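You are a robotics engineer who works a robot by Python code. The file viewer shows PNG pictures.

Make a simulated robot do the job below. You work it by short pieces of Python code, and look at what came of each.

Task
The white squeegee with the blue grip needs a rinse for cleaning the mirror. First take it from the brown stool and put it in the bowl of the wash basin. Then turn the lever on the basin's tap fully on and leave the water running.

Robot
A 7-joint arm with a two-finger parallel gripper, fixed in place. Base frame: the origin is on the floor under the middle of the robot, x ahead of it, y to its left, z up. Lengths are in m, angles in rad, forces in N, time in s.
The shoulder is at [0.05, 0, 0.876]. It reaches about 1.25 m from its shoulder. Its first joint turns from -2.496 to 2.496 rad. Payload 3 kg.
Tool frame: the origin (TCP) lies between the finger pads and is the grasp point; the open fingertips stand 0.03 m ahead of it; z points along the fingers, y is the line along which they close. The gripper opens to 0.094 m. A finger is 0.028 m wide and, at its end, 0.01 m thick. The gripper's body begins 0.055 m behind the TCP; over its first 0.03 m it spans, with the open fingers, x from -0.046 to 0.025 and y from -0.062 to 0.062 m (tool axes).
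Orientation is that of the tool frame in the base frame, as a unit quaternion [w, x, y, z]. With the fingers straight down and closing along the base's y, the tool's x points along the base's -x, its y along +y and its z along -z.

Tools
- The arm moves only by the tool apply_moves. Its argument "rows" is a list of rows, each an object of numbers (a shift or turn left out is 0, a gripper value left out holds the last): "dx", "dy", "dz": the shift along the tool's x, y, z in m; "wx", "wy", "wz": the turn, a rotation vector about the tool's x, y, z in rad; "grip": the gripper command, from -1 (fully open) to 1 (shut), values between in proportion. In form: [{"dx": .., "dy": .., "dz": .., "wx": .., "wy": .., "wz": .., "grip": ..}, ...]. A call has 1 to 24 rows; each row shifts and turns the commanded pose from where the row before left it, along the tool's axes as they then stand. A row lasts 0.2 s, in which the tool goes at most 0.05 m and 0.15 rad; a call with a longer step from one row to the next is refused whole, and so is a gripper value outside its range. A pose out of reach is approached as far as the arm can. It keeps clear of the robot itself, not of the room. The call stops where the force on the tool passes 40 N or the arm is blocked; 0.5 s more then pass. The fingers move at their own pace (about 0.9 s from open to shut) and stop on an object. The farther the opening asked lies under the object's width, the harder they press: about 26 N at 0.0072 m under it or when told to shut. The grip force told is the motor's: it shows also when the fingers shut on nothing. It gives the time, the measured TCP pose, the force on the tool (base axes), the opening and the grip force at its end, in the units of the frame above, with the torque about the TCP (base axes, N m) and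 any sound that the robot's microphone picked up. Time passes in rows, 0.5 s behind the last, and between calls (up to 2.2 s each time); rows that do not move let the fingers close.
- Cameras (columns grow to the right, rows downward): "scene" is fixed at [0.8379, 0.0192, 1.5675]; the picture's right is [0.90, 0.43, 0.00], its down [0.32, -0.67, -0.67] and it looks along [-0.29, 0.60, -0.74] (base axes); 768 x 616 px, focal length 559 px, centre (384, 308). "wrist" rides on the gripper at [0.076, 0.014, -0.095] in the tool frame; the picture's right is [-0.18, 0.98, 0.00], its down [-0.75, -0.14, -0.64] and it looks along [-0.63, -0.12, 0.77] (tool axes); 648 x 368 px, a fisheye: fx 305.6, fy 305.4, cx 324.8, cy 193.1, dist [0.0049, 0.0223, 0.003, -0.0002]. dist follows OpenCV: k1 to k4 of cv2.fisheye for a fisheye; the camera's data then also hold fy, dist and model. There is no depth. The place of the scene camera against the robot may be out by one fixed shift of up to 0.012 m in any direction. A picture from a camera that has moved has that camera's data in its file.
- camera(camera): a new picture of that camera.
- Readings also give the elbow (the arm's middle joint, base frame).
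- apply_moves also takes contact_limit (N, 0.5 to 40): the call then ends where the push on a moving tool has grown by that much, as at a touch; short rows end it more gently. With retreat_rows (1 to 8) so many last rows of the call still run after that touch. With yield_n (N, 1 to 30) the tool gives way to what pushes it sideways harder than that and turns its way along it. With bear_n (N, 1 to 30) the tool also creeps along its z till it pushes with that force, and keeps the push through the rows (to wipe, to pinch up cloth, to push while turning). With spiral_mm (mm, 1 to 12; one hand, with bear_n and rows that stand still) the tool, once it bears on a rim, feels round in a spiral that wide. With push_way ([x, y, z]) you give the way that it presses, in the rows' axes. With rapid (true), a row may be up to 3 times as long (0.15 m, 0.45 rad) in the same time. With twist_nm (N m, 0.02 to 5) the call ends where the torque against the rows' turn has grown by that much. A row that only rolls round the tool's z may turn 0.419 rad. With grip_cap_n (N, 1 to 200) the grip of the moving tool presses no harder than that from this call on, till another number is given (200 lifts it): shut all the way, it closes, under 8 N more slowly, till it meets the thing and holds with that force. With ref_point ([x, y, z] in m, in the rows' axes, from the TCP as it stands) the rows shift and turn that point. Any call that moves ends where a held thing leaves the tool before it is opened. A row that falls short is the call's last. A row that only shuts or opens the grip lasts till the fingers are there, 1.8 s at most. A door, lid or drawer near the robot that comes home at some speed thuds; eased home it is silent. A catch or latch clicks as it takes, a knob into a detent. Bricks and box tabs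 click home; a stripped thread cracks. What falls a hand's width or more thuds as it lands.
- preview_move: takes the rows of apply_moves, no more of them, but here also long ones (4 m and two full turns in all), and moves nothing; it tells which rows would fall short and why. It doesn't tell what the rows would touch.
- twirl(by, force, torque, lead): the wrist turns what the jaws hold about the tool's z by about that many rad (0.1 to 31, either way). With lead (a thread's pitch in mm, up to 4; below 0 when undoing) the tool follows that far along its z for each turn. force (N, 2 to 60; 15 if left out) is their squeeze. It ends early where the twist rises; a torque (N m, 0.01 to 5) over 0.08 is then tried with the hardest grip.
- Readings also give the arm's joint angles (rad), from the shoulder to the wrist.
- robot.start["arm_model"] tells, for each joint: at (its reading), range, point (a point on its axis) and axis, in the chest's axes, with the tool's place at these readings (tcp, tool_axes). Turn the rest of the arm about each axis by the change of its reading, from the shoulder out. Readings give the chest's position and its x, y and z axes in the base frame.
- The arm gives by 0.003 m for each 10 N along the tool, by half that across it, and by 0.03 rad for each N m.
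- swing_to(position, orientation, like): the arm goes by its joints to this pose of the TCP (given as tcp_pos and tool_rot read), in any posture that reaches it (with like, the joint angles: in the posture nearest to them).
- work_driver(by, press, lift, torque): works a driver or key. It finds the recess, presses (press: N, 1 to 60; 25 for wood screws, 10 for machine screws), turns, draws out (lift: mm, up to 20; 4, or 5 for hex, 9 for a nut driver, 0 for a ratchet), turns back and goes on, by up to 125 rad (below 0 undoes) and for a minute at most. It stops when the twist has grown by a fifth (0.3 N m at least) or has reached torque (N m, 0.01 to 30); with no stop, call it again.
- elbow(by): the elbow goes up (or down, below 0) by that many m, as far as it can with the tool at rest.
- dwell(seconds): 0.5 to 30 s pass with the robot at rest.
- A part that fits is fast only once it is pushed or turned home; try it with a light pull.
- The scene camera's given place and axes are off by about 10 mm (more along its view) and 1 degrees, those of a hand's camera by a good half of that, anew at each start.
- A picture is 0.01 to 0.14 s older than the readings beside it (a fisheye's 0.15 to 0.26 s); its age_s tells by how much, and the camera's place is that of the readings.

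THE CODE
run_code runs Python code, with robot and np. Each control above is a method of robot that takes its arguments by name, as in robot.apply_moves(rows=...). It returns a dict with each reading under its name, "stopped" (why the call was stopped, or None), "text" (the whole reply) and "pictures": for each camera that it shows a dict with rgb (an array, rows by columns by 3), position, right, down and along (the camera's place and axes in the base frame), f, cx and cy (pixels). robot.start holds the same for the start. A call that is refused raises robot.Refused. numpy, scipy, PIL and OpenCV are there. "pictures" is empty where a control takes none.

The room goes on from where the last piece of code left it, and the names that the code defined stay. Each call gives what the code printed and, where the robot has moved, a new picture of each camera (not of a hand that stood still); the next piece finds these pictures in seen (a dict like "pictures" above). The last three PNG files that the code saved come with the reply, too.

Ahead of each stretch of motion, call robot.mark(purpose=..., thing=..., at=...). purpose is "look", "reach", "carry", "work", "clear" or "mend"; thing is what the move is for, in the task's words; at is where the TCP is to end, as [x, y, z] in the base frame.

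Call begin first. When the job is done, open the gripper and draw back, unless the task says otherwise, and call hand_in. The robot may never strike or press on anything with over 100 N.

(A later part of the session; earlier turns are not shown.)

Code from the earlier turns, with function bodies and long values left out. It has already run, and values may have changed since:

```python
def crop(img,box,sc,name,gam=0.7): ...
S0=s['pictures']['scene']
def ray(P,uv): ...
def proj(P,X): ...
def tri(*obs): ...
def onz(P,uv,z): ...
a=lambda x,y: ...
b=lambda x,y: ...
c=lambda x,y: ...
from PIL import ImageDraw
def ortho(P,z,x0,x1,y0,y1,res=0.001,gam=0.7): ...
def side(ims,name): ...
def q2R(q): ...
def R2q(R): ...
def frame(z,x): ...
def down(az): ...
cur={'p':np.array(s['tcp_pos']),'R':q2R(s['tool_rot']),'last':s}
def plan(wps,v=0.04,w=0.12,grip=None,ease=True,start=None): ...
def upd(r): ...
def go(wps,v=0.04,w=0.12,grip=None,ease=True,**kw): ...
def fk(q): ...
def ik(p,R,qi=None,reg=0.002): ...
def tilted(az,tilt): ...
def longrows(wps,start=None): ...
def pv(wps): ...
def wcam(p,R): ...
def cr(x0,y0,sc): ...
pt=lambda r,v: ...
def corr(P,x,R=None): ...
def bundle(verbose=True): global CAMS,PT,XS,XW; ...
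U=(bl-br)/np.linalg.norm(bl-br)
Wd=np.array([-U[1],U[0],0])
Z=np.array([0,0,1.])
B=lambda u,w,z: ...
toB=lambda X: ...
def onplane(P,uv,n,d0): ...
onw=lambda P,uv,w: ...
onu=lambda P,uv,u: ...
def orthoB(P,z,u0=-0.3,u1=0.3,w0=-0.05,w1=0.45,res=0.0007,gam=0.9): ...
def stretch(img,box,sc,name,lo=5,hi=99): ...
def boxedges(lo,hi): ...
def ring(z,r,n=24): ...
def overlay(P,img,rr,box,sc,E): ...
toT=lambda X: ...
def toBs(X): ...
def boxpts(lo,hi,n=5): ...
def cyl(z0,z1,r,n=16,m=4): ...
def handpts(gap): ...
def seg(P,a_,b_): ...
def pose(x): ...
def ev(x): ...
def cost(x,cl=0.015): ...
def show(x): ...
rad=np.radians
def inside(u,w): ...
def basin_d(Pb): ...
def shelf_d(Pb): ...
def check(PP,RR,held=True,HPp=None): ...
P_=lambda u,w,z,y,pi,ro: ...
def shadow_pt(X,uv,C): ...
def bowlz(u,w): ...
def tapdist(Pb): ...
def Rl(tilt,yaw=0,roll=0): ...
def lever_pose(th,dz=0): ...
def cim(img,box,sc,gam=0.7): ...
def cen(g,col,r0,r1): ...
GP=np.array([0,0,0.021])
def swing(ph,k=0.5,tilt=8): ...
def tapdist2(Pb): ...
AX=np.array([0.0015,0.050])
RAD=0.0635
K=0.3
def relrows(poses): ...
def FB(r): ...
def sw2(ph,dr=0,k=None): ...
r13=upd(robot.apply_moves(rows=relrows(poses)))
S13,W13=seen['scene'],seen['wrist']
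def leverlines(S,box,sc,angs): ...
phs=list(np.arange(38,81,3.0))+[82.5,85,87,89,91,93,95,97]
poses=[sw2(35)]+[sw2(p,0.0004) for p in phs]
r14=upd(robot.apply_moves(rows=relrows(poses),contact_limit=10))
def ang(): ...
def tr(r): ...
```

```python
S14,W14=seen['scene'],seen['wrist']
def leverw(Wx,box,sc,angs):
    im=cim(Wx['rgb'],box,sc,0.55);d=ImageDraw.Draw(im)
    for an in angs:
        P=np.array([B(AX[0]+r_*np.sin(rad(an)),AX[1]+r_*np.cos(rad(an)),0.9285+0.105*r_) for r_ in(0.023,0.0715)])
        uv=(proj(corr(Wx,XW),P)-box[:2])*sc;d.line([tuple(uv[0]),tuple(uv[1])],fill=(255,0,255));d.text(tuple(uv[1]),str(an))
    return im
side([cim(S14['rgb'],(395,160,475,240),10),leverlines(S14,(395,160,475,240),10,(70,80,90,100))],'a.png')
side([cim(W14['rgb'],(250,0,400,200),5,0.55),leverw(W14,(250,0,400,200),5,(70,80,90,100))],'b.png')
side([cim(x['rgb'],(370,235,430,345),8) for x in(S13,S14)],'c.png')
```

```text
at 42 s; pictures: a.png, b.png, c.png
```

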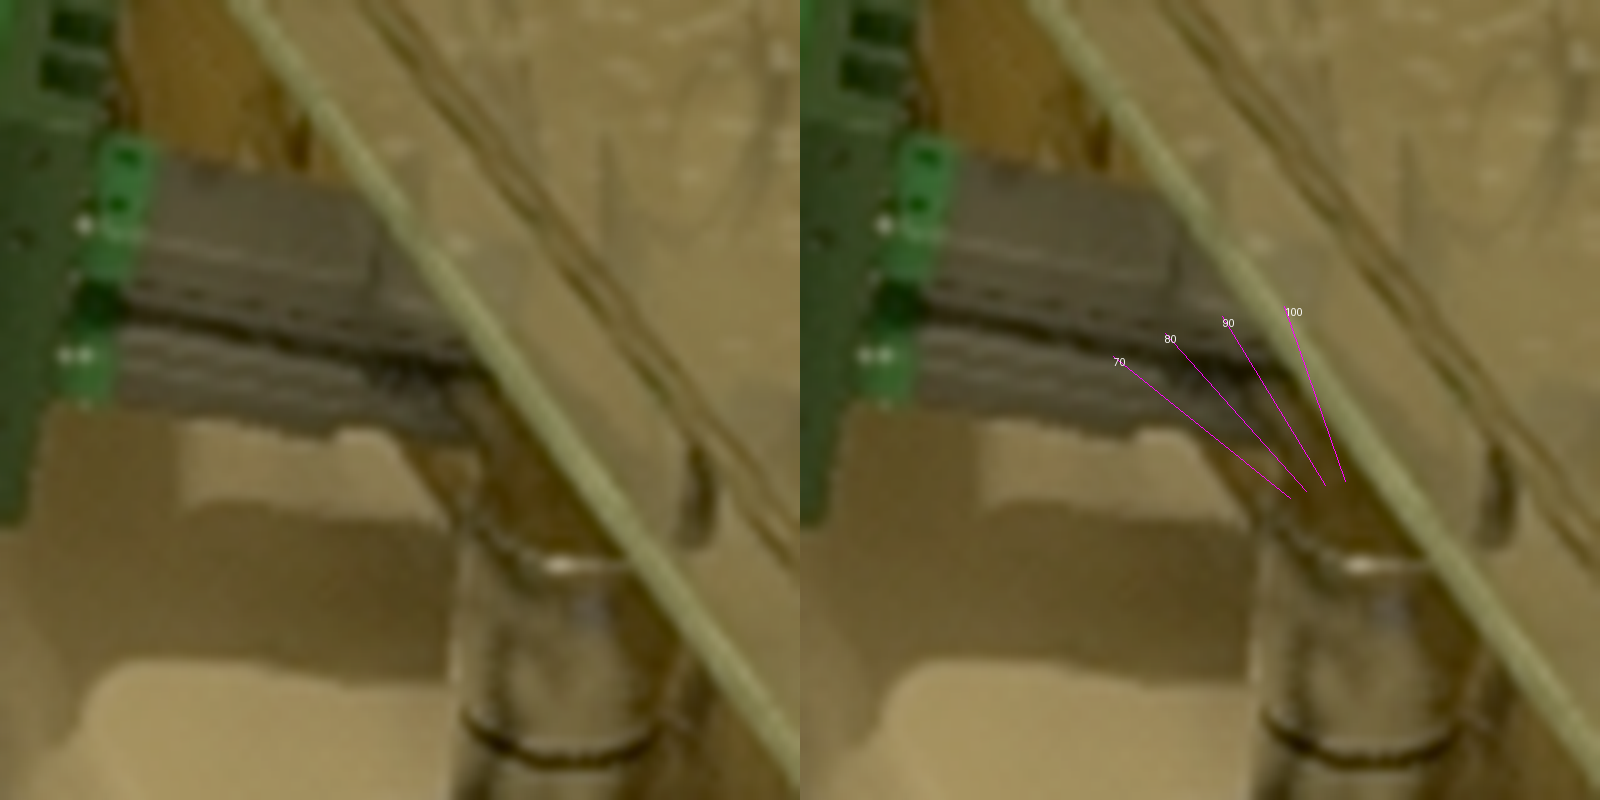

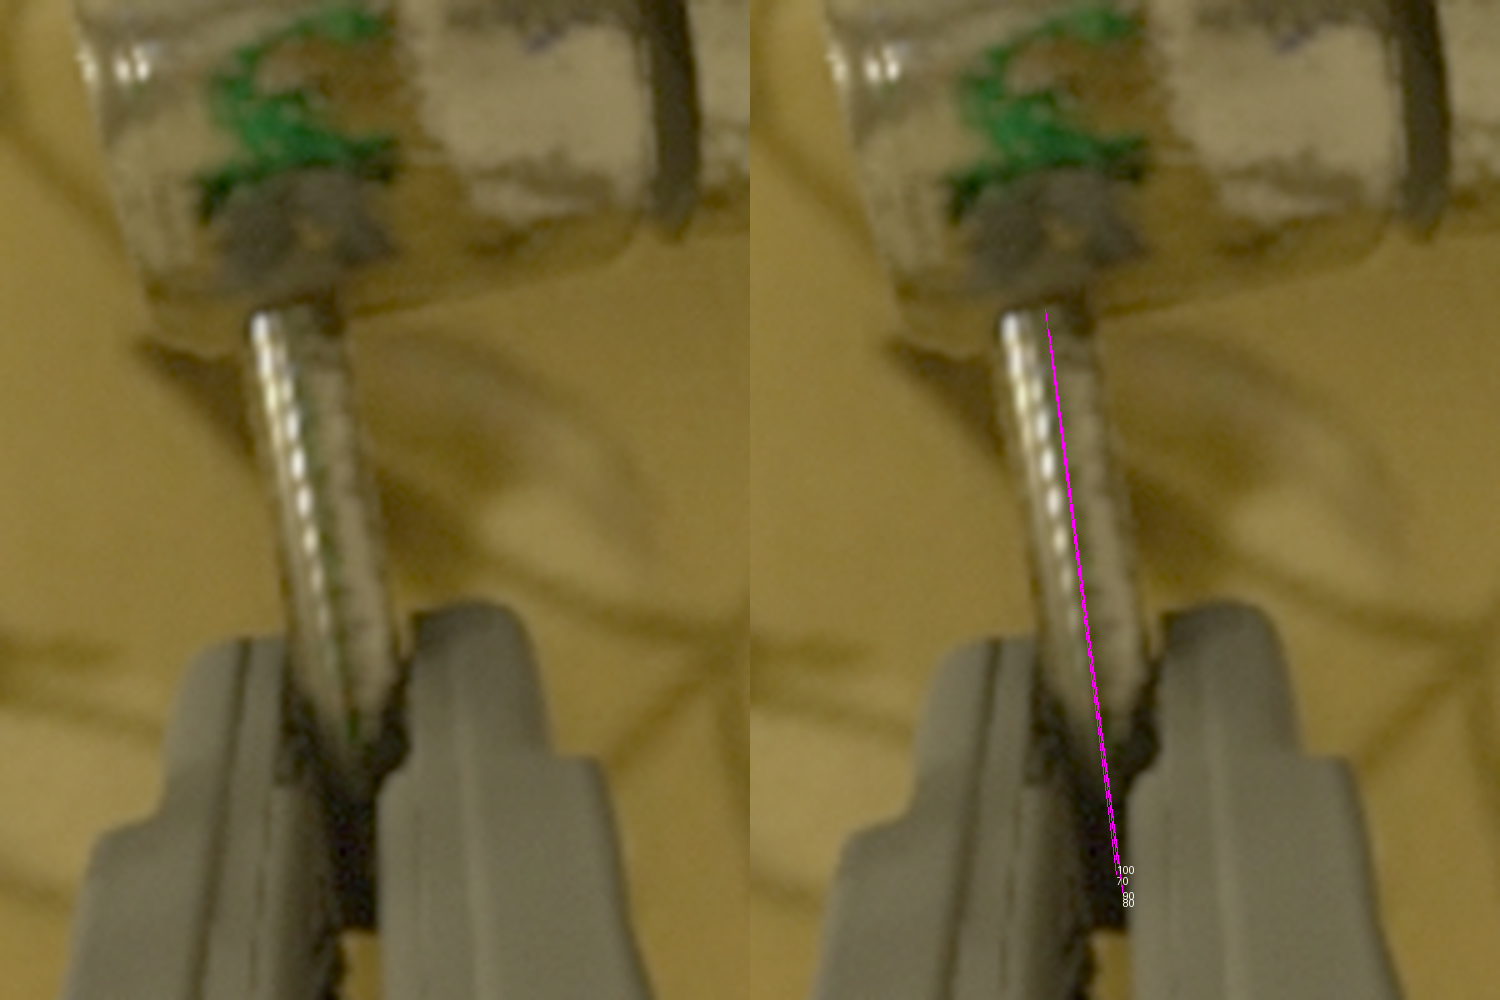

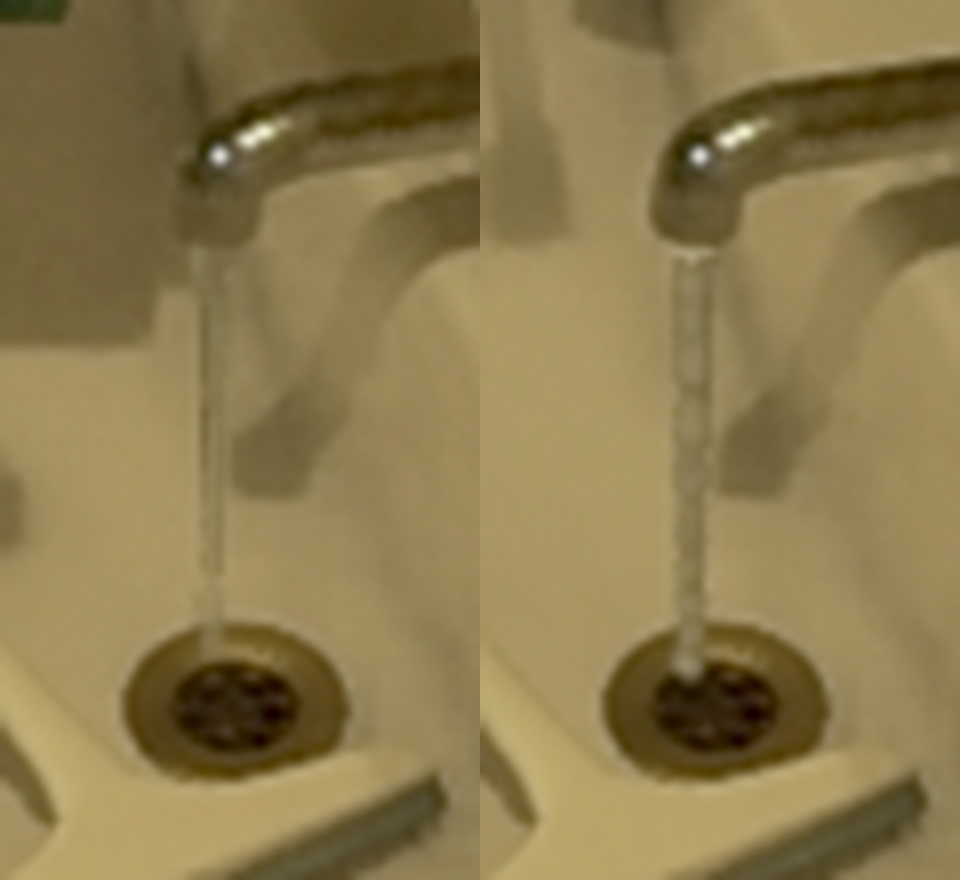

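```python
d=cur['R'].inv().apply(0.0003*U-0.004*Wd-0.0004*Z)/4
rows=[dict(dx=float(d[0]),dy=float(d[1]),dz=float(d[2]))]*4
r15=upd(robot.apply_moves(rows=rows));print(toB(cur['p']),FB(r15),ang(),tr(r15))
```

```text
time: 43.3
tcp_pos: [0.5392, 0.8609, 0.9365]
tool_rot: [-0.524, 0.599, -0.457, 0.396]
ft_force: [-11.9, -7.5, -0.2]
torque: [-0.13, 0.06, -0.12]
finger_gap: 0.0097
grip_force: 12.4
joint angles: [-1.447, 0.49, 0.103, 0.122, 1.445, -0.325, -2.758]
elbow: [0.1943, 0.573, 1.0661]
joints allow a turn about the tool's z of: [0.873, -0.175]
chest position: [-0.0008, -0.001, 0.9617]
chest axes: [[1.0, 0.0004, 0.0], [-0.0004, 1.0, -0.0002], [0.0, 0.0002, 1.0]]
[0.0779 0.0592 0.9365] [ 3.1028 13.7198 -0.2   ] (np.float64(97.65901897952574), np.float64(0.06678158305026338)) tangential -14.0 radial 1.2
at 43 s; pictures: scene, wrist
```

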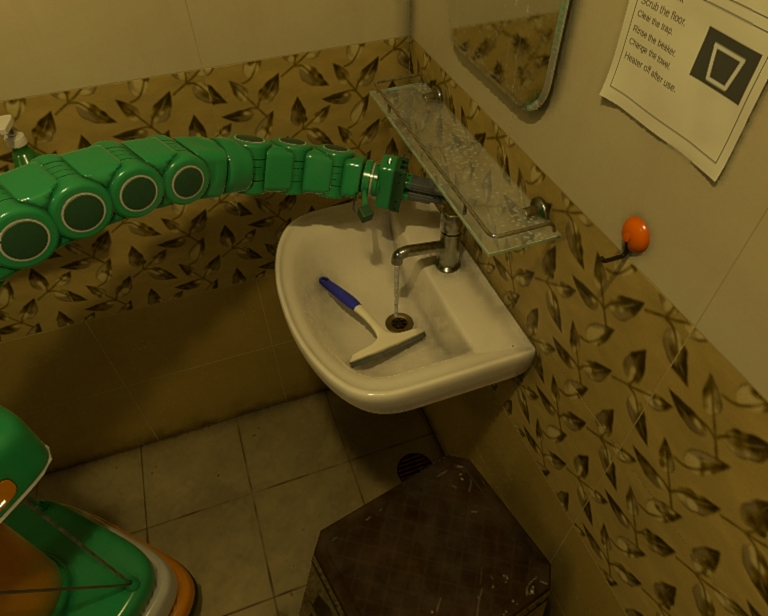

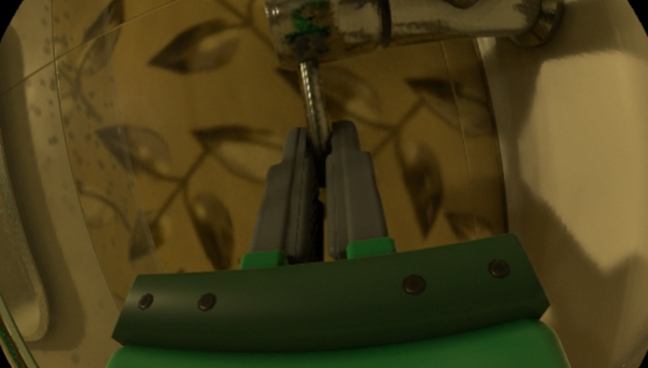

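```python
end=B(0.10,0.29,1.0)
robot.mark(purpose="clear",thing="lever on the basin's tap",at=end.tolist())
p1=cur['p']-0.06*cur['R'].apply([0,0,1])
wps=[(p1,cur['R']),(end,Rl(15,-10))]
rows,PP,RR=plan(wps,v=0.03)
for i,row in enumerate(rows):row['grip']=0.2 if i<2 else -1.0
rows=[dict(grip=0.2)]+rows
HP4=handpts(0.094)
md=[min(tapdist2(h).min(),shelf_d(h).min()) for h in[toBs(p+R.apply(HP4)) for p,R in zip(PP,RR)]];print(np.round(md,3))
t=robot.preview_move(rows=rows)['text'];print(t)
if t.startswith('every') and min(md)>0.015:
    r16=upd(robot.apply_moves(rows=rows));print(toB(cur['p']))
```

```text
[0.034 0.04  0.039 0.037 0.035 0.041 0.051 0.07  0.094 0.113 0.123]
every row is in reach
time: 47.4
tcp_pos: [0.3644, 0.7121, 1.0012]
tool_rot: [-0.543, 0.702, -0.366, 0.281]
ft_force: [-0.7, 0.5, -1.1]
torque: [0.0, -0.05, -0.06]
finger_gap: 0.0941
grip_force: 0.2
joint angles: [-1.408, 0.23, -0.007, 0.482, 0.995, -0.325, -2.011]
elbow: [0.1164, 0.4319, 1.2843]
joints allow a turn about the tool's z of: [5.585, -1.047]
chest position: [-0.0008, -0.001, 0.9617]
chest axes: [[1.0, 0.0004, 0.0], [-0.0004, 1.0, -0.0001], [0.0, 0.0001, 1.0]]
[0.0961 0.2881 1.0012]
at 47 s; pictures: scene, wrist
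```

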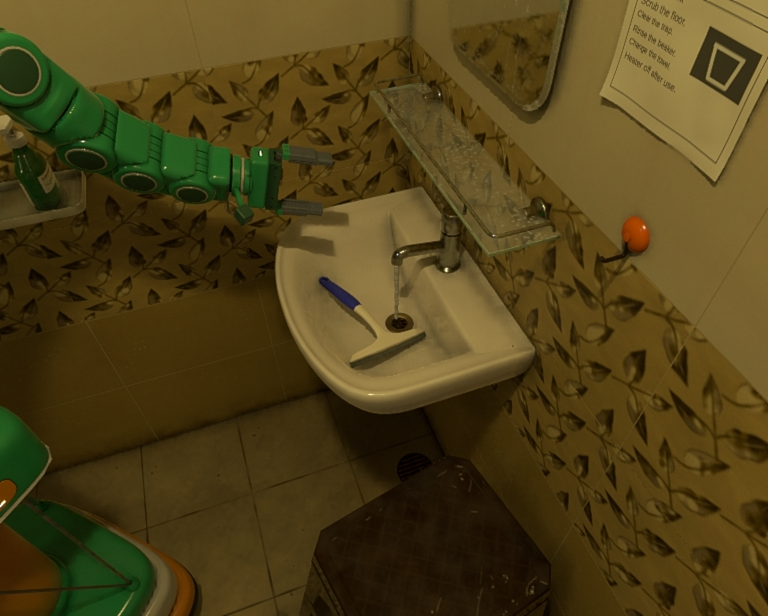

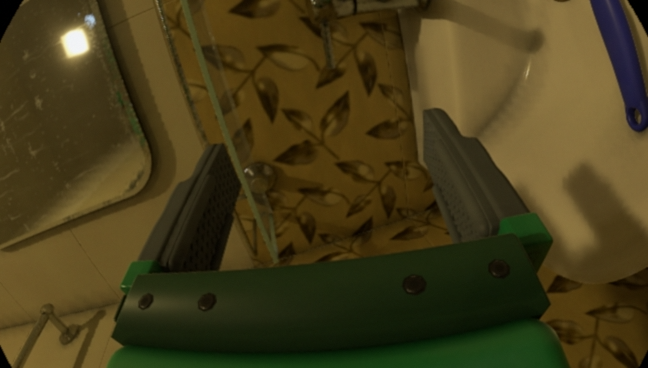

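```python
S16=robot.camera(camera='scene')['pictures']['scene'];W16=robot.camera(camera='wrist')['pictures']['wrist']
side([cim(S16['rgb'],(395,160,475,240),10),leverlines(S16,(395,160,475,240),10,(80,90,100))],'a.png')
side([cim(S16['rgb'],(270,180,550,420),3.5),leverw(W16,(280,0,380,100),7,(70,90))],'b.png')
side([cim(S0['rgb'],(0,90,120,240),4),cim(S16['rgb'],(0,90,120,240),4)],'c.png')
print('handle end',tri((CAMS['S'],(323,281)),(corr(W16,XW),(638,119))))
print(toB(tri((CAMS['S'],(323,281)),(corr(W16,XW),(638,119)))[0]))
```

```text
handle end (array([0.3508, 0.7367, 0.7282]), [0.0005, 0.0005])
[0.1231 0.2803 0.7282]
at 47 s; pictures: a.png, b.png, c.png
```

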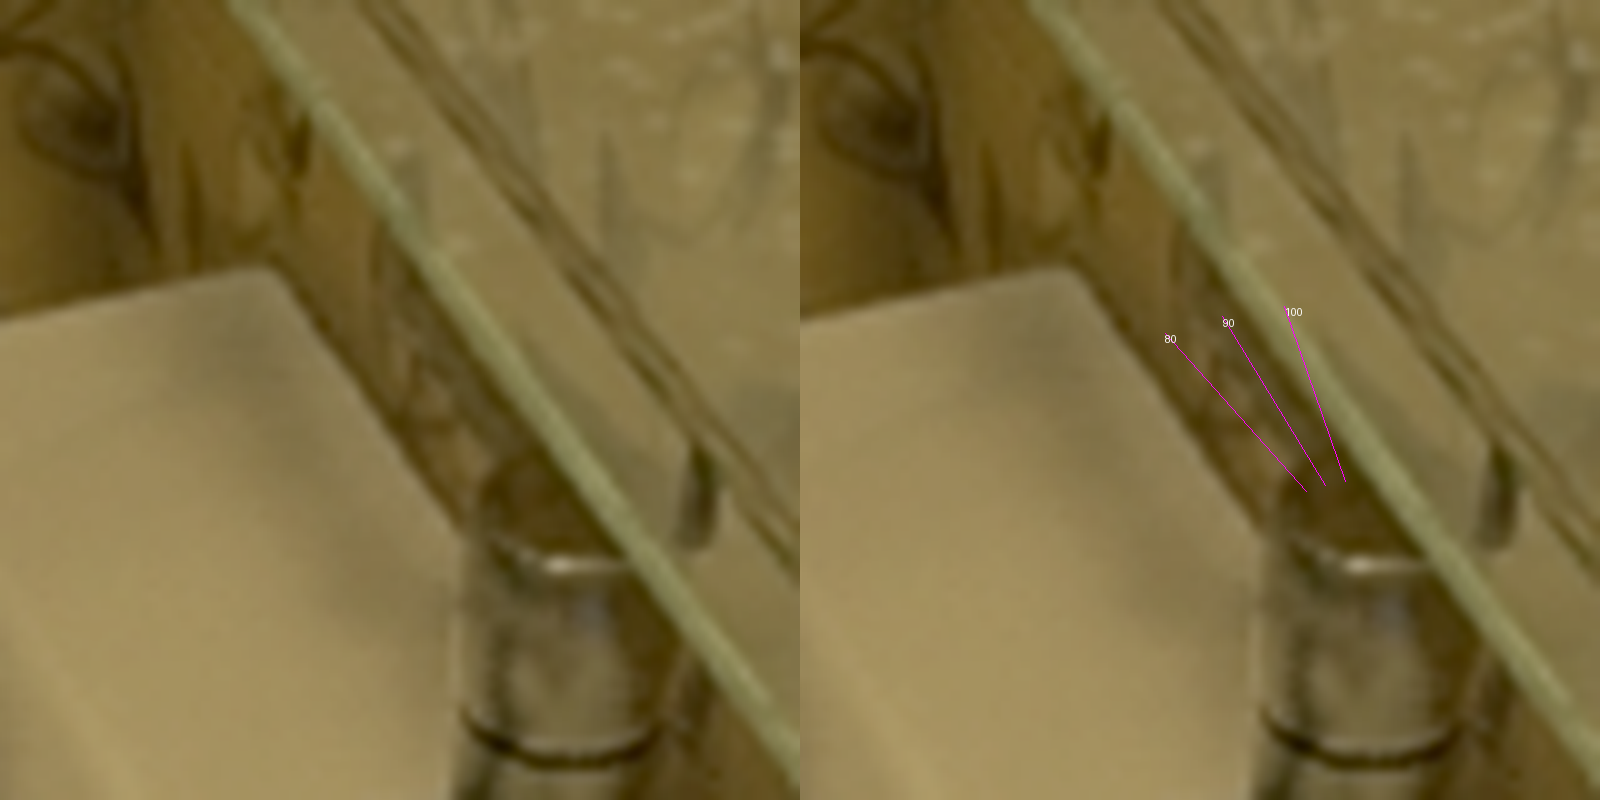

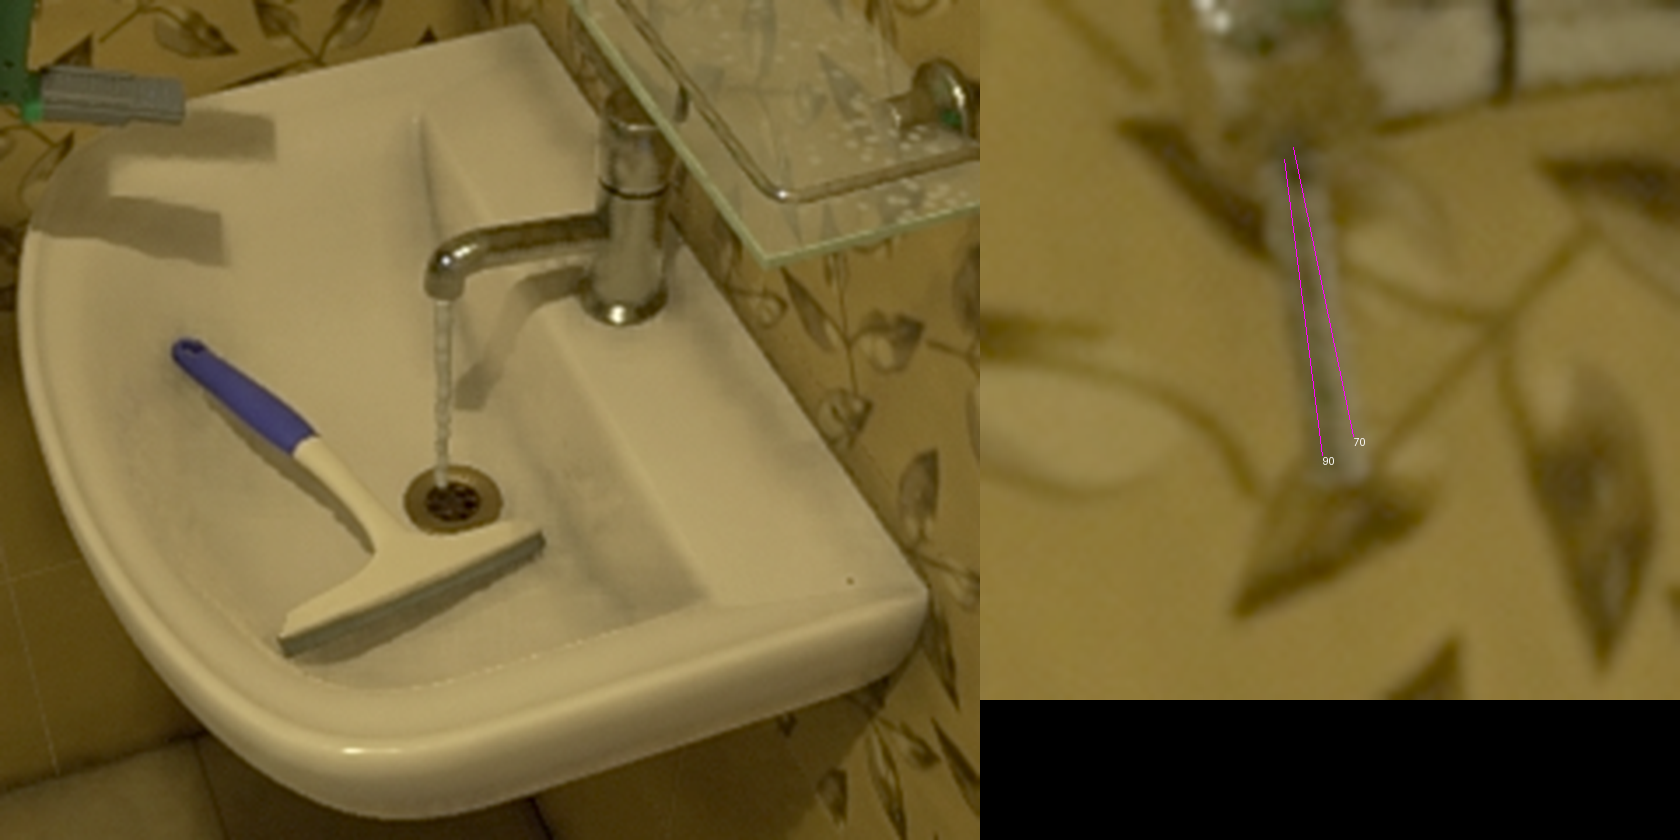

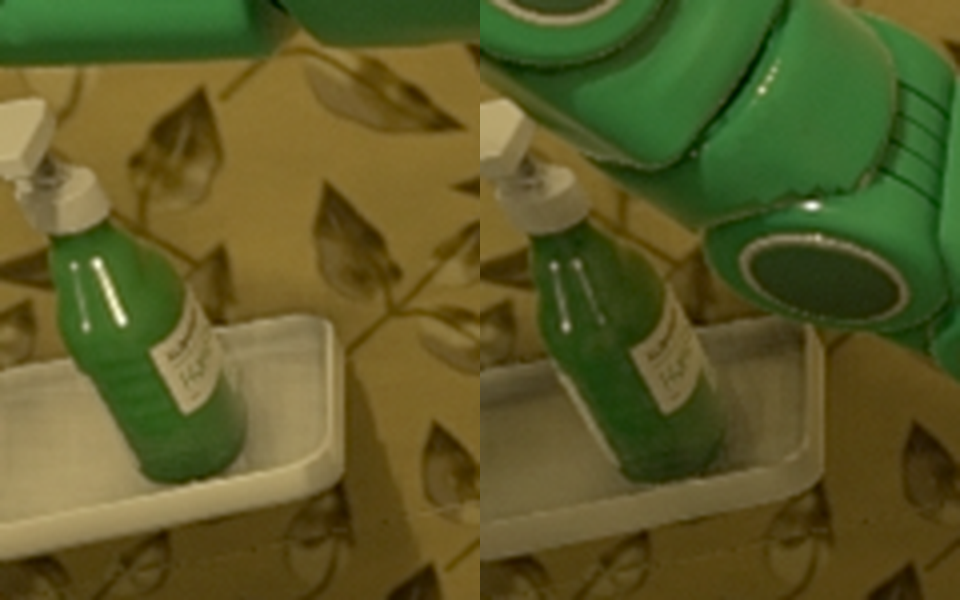

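Request:
hand_in()

```text
Handed in.
```

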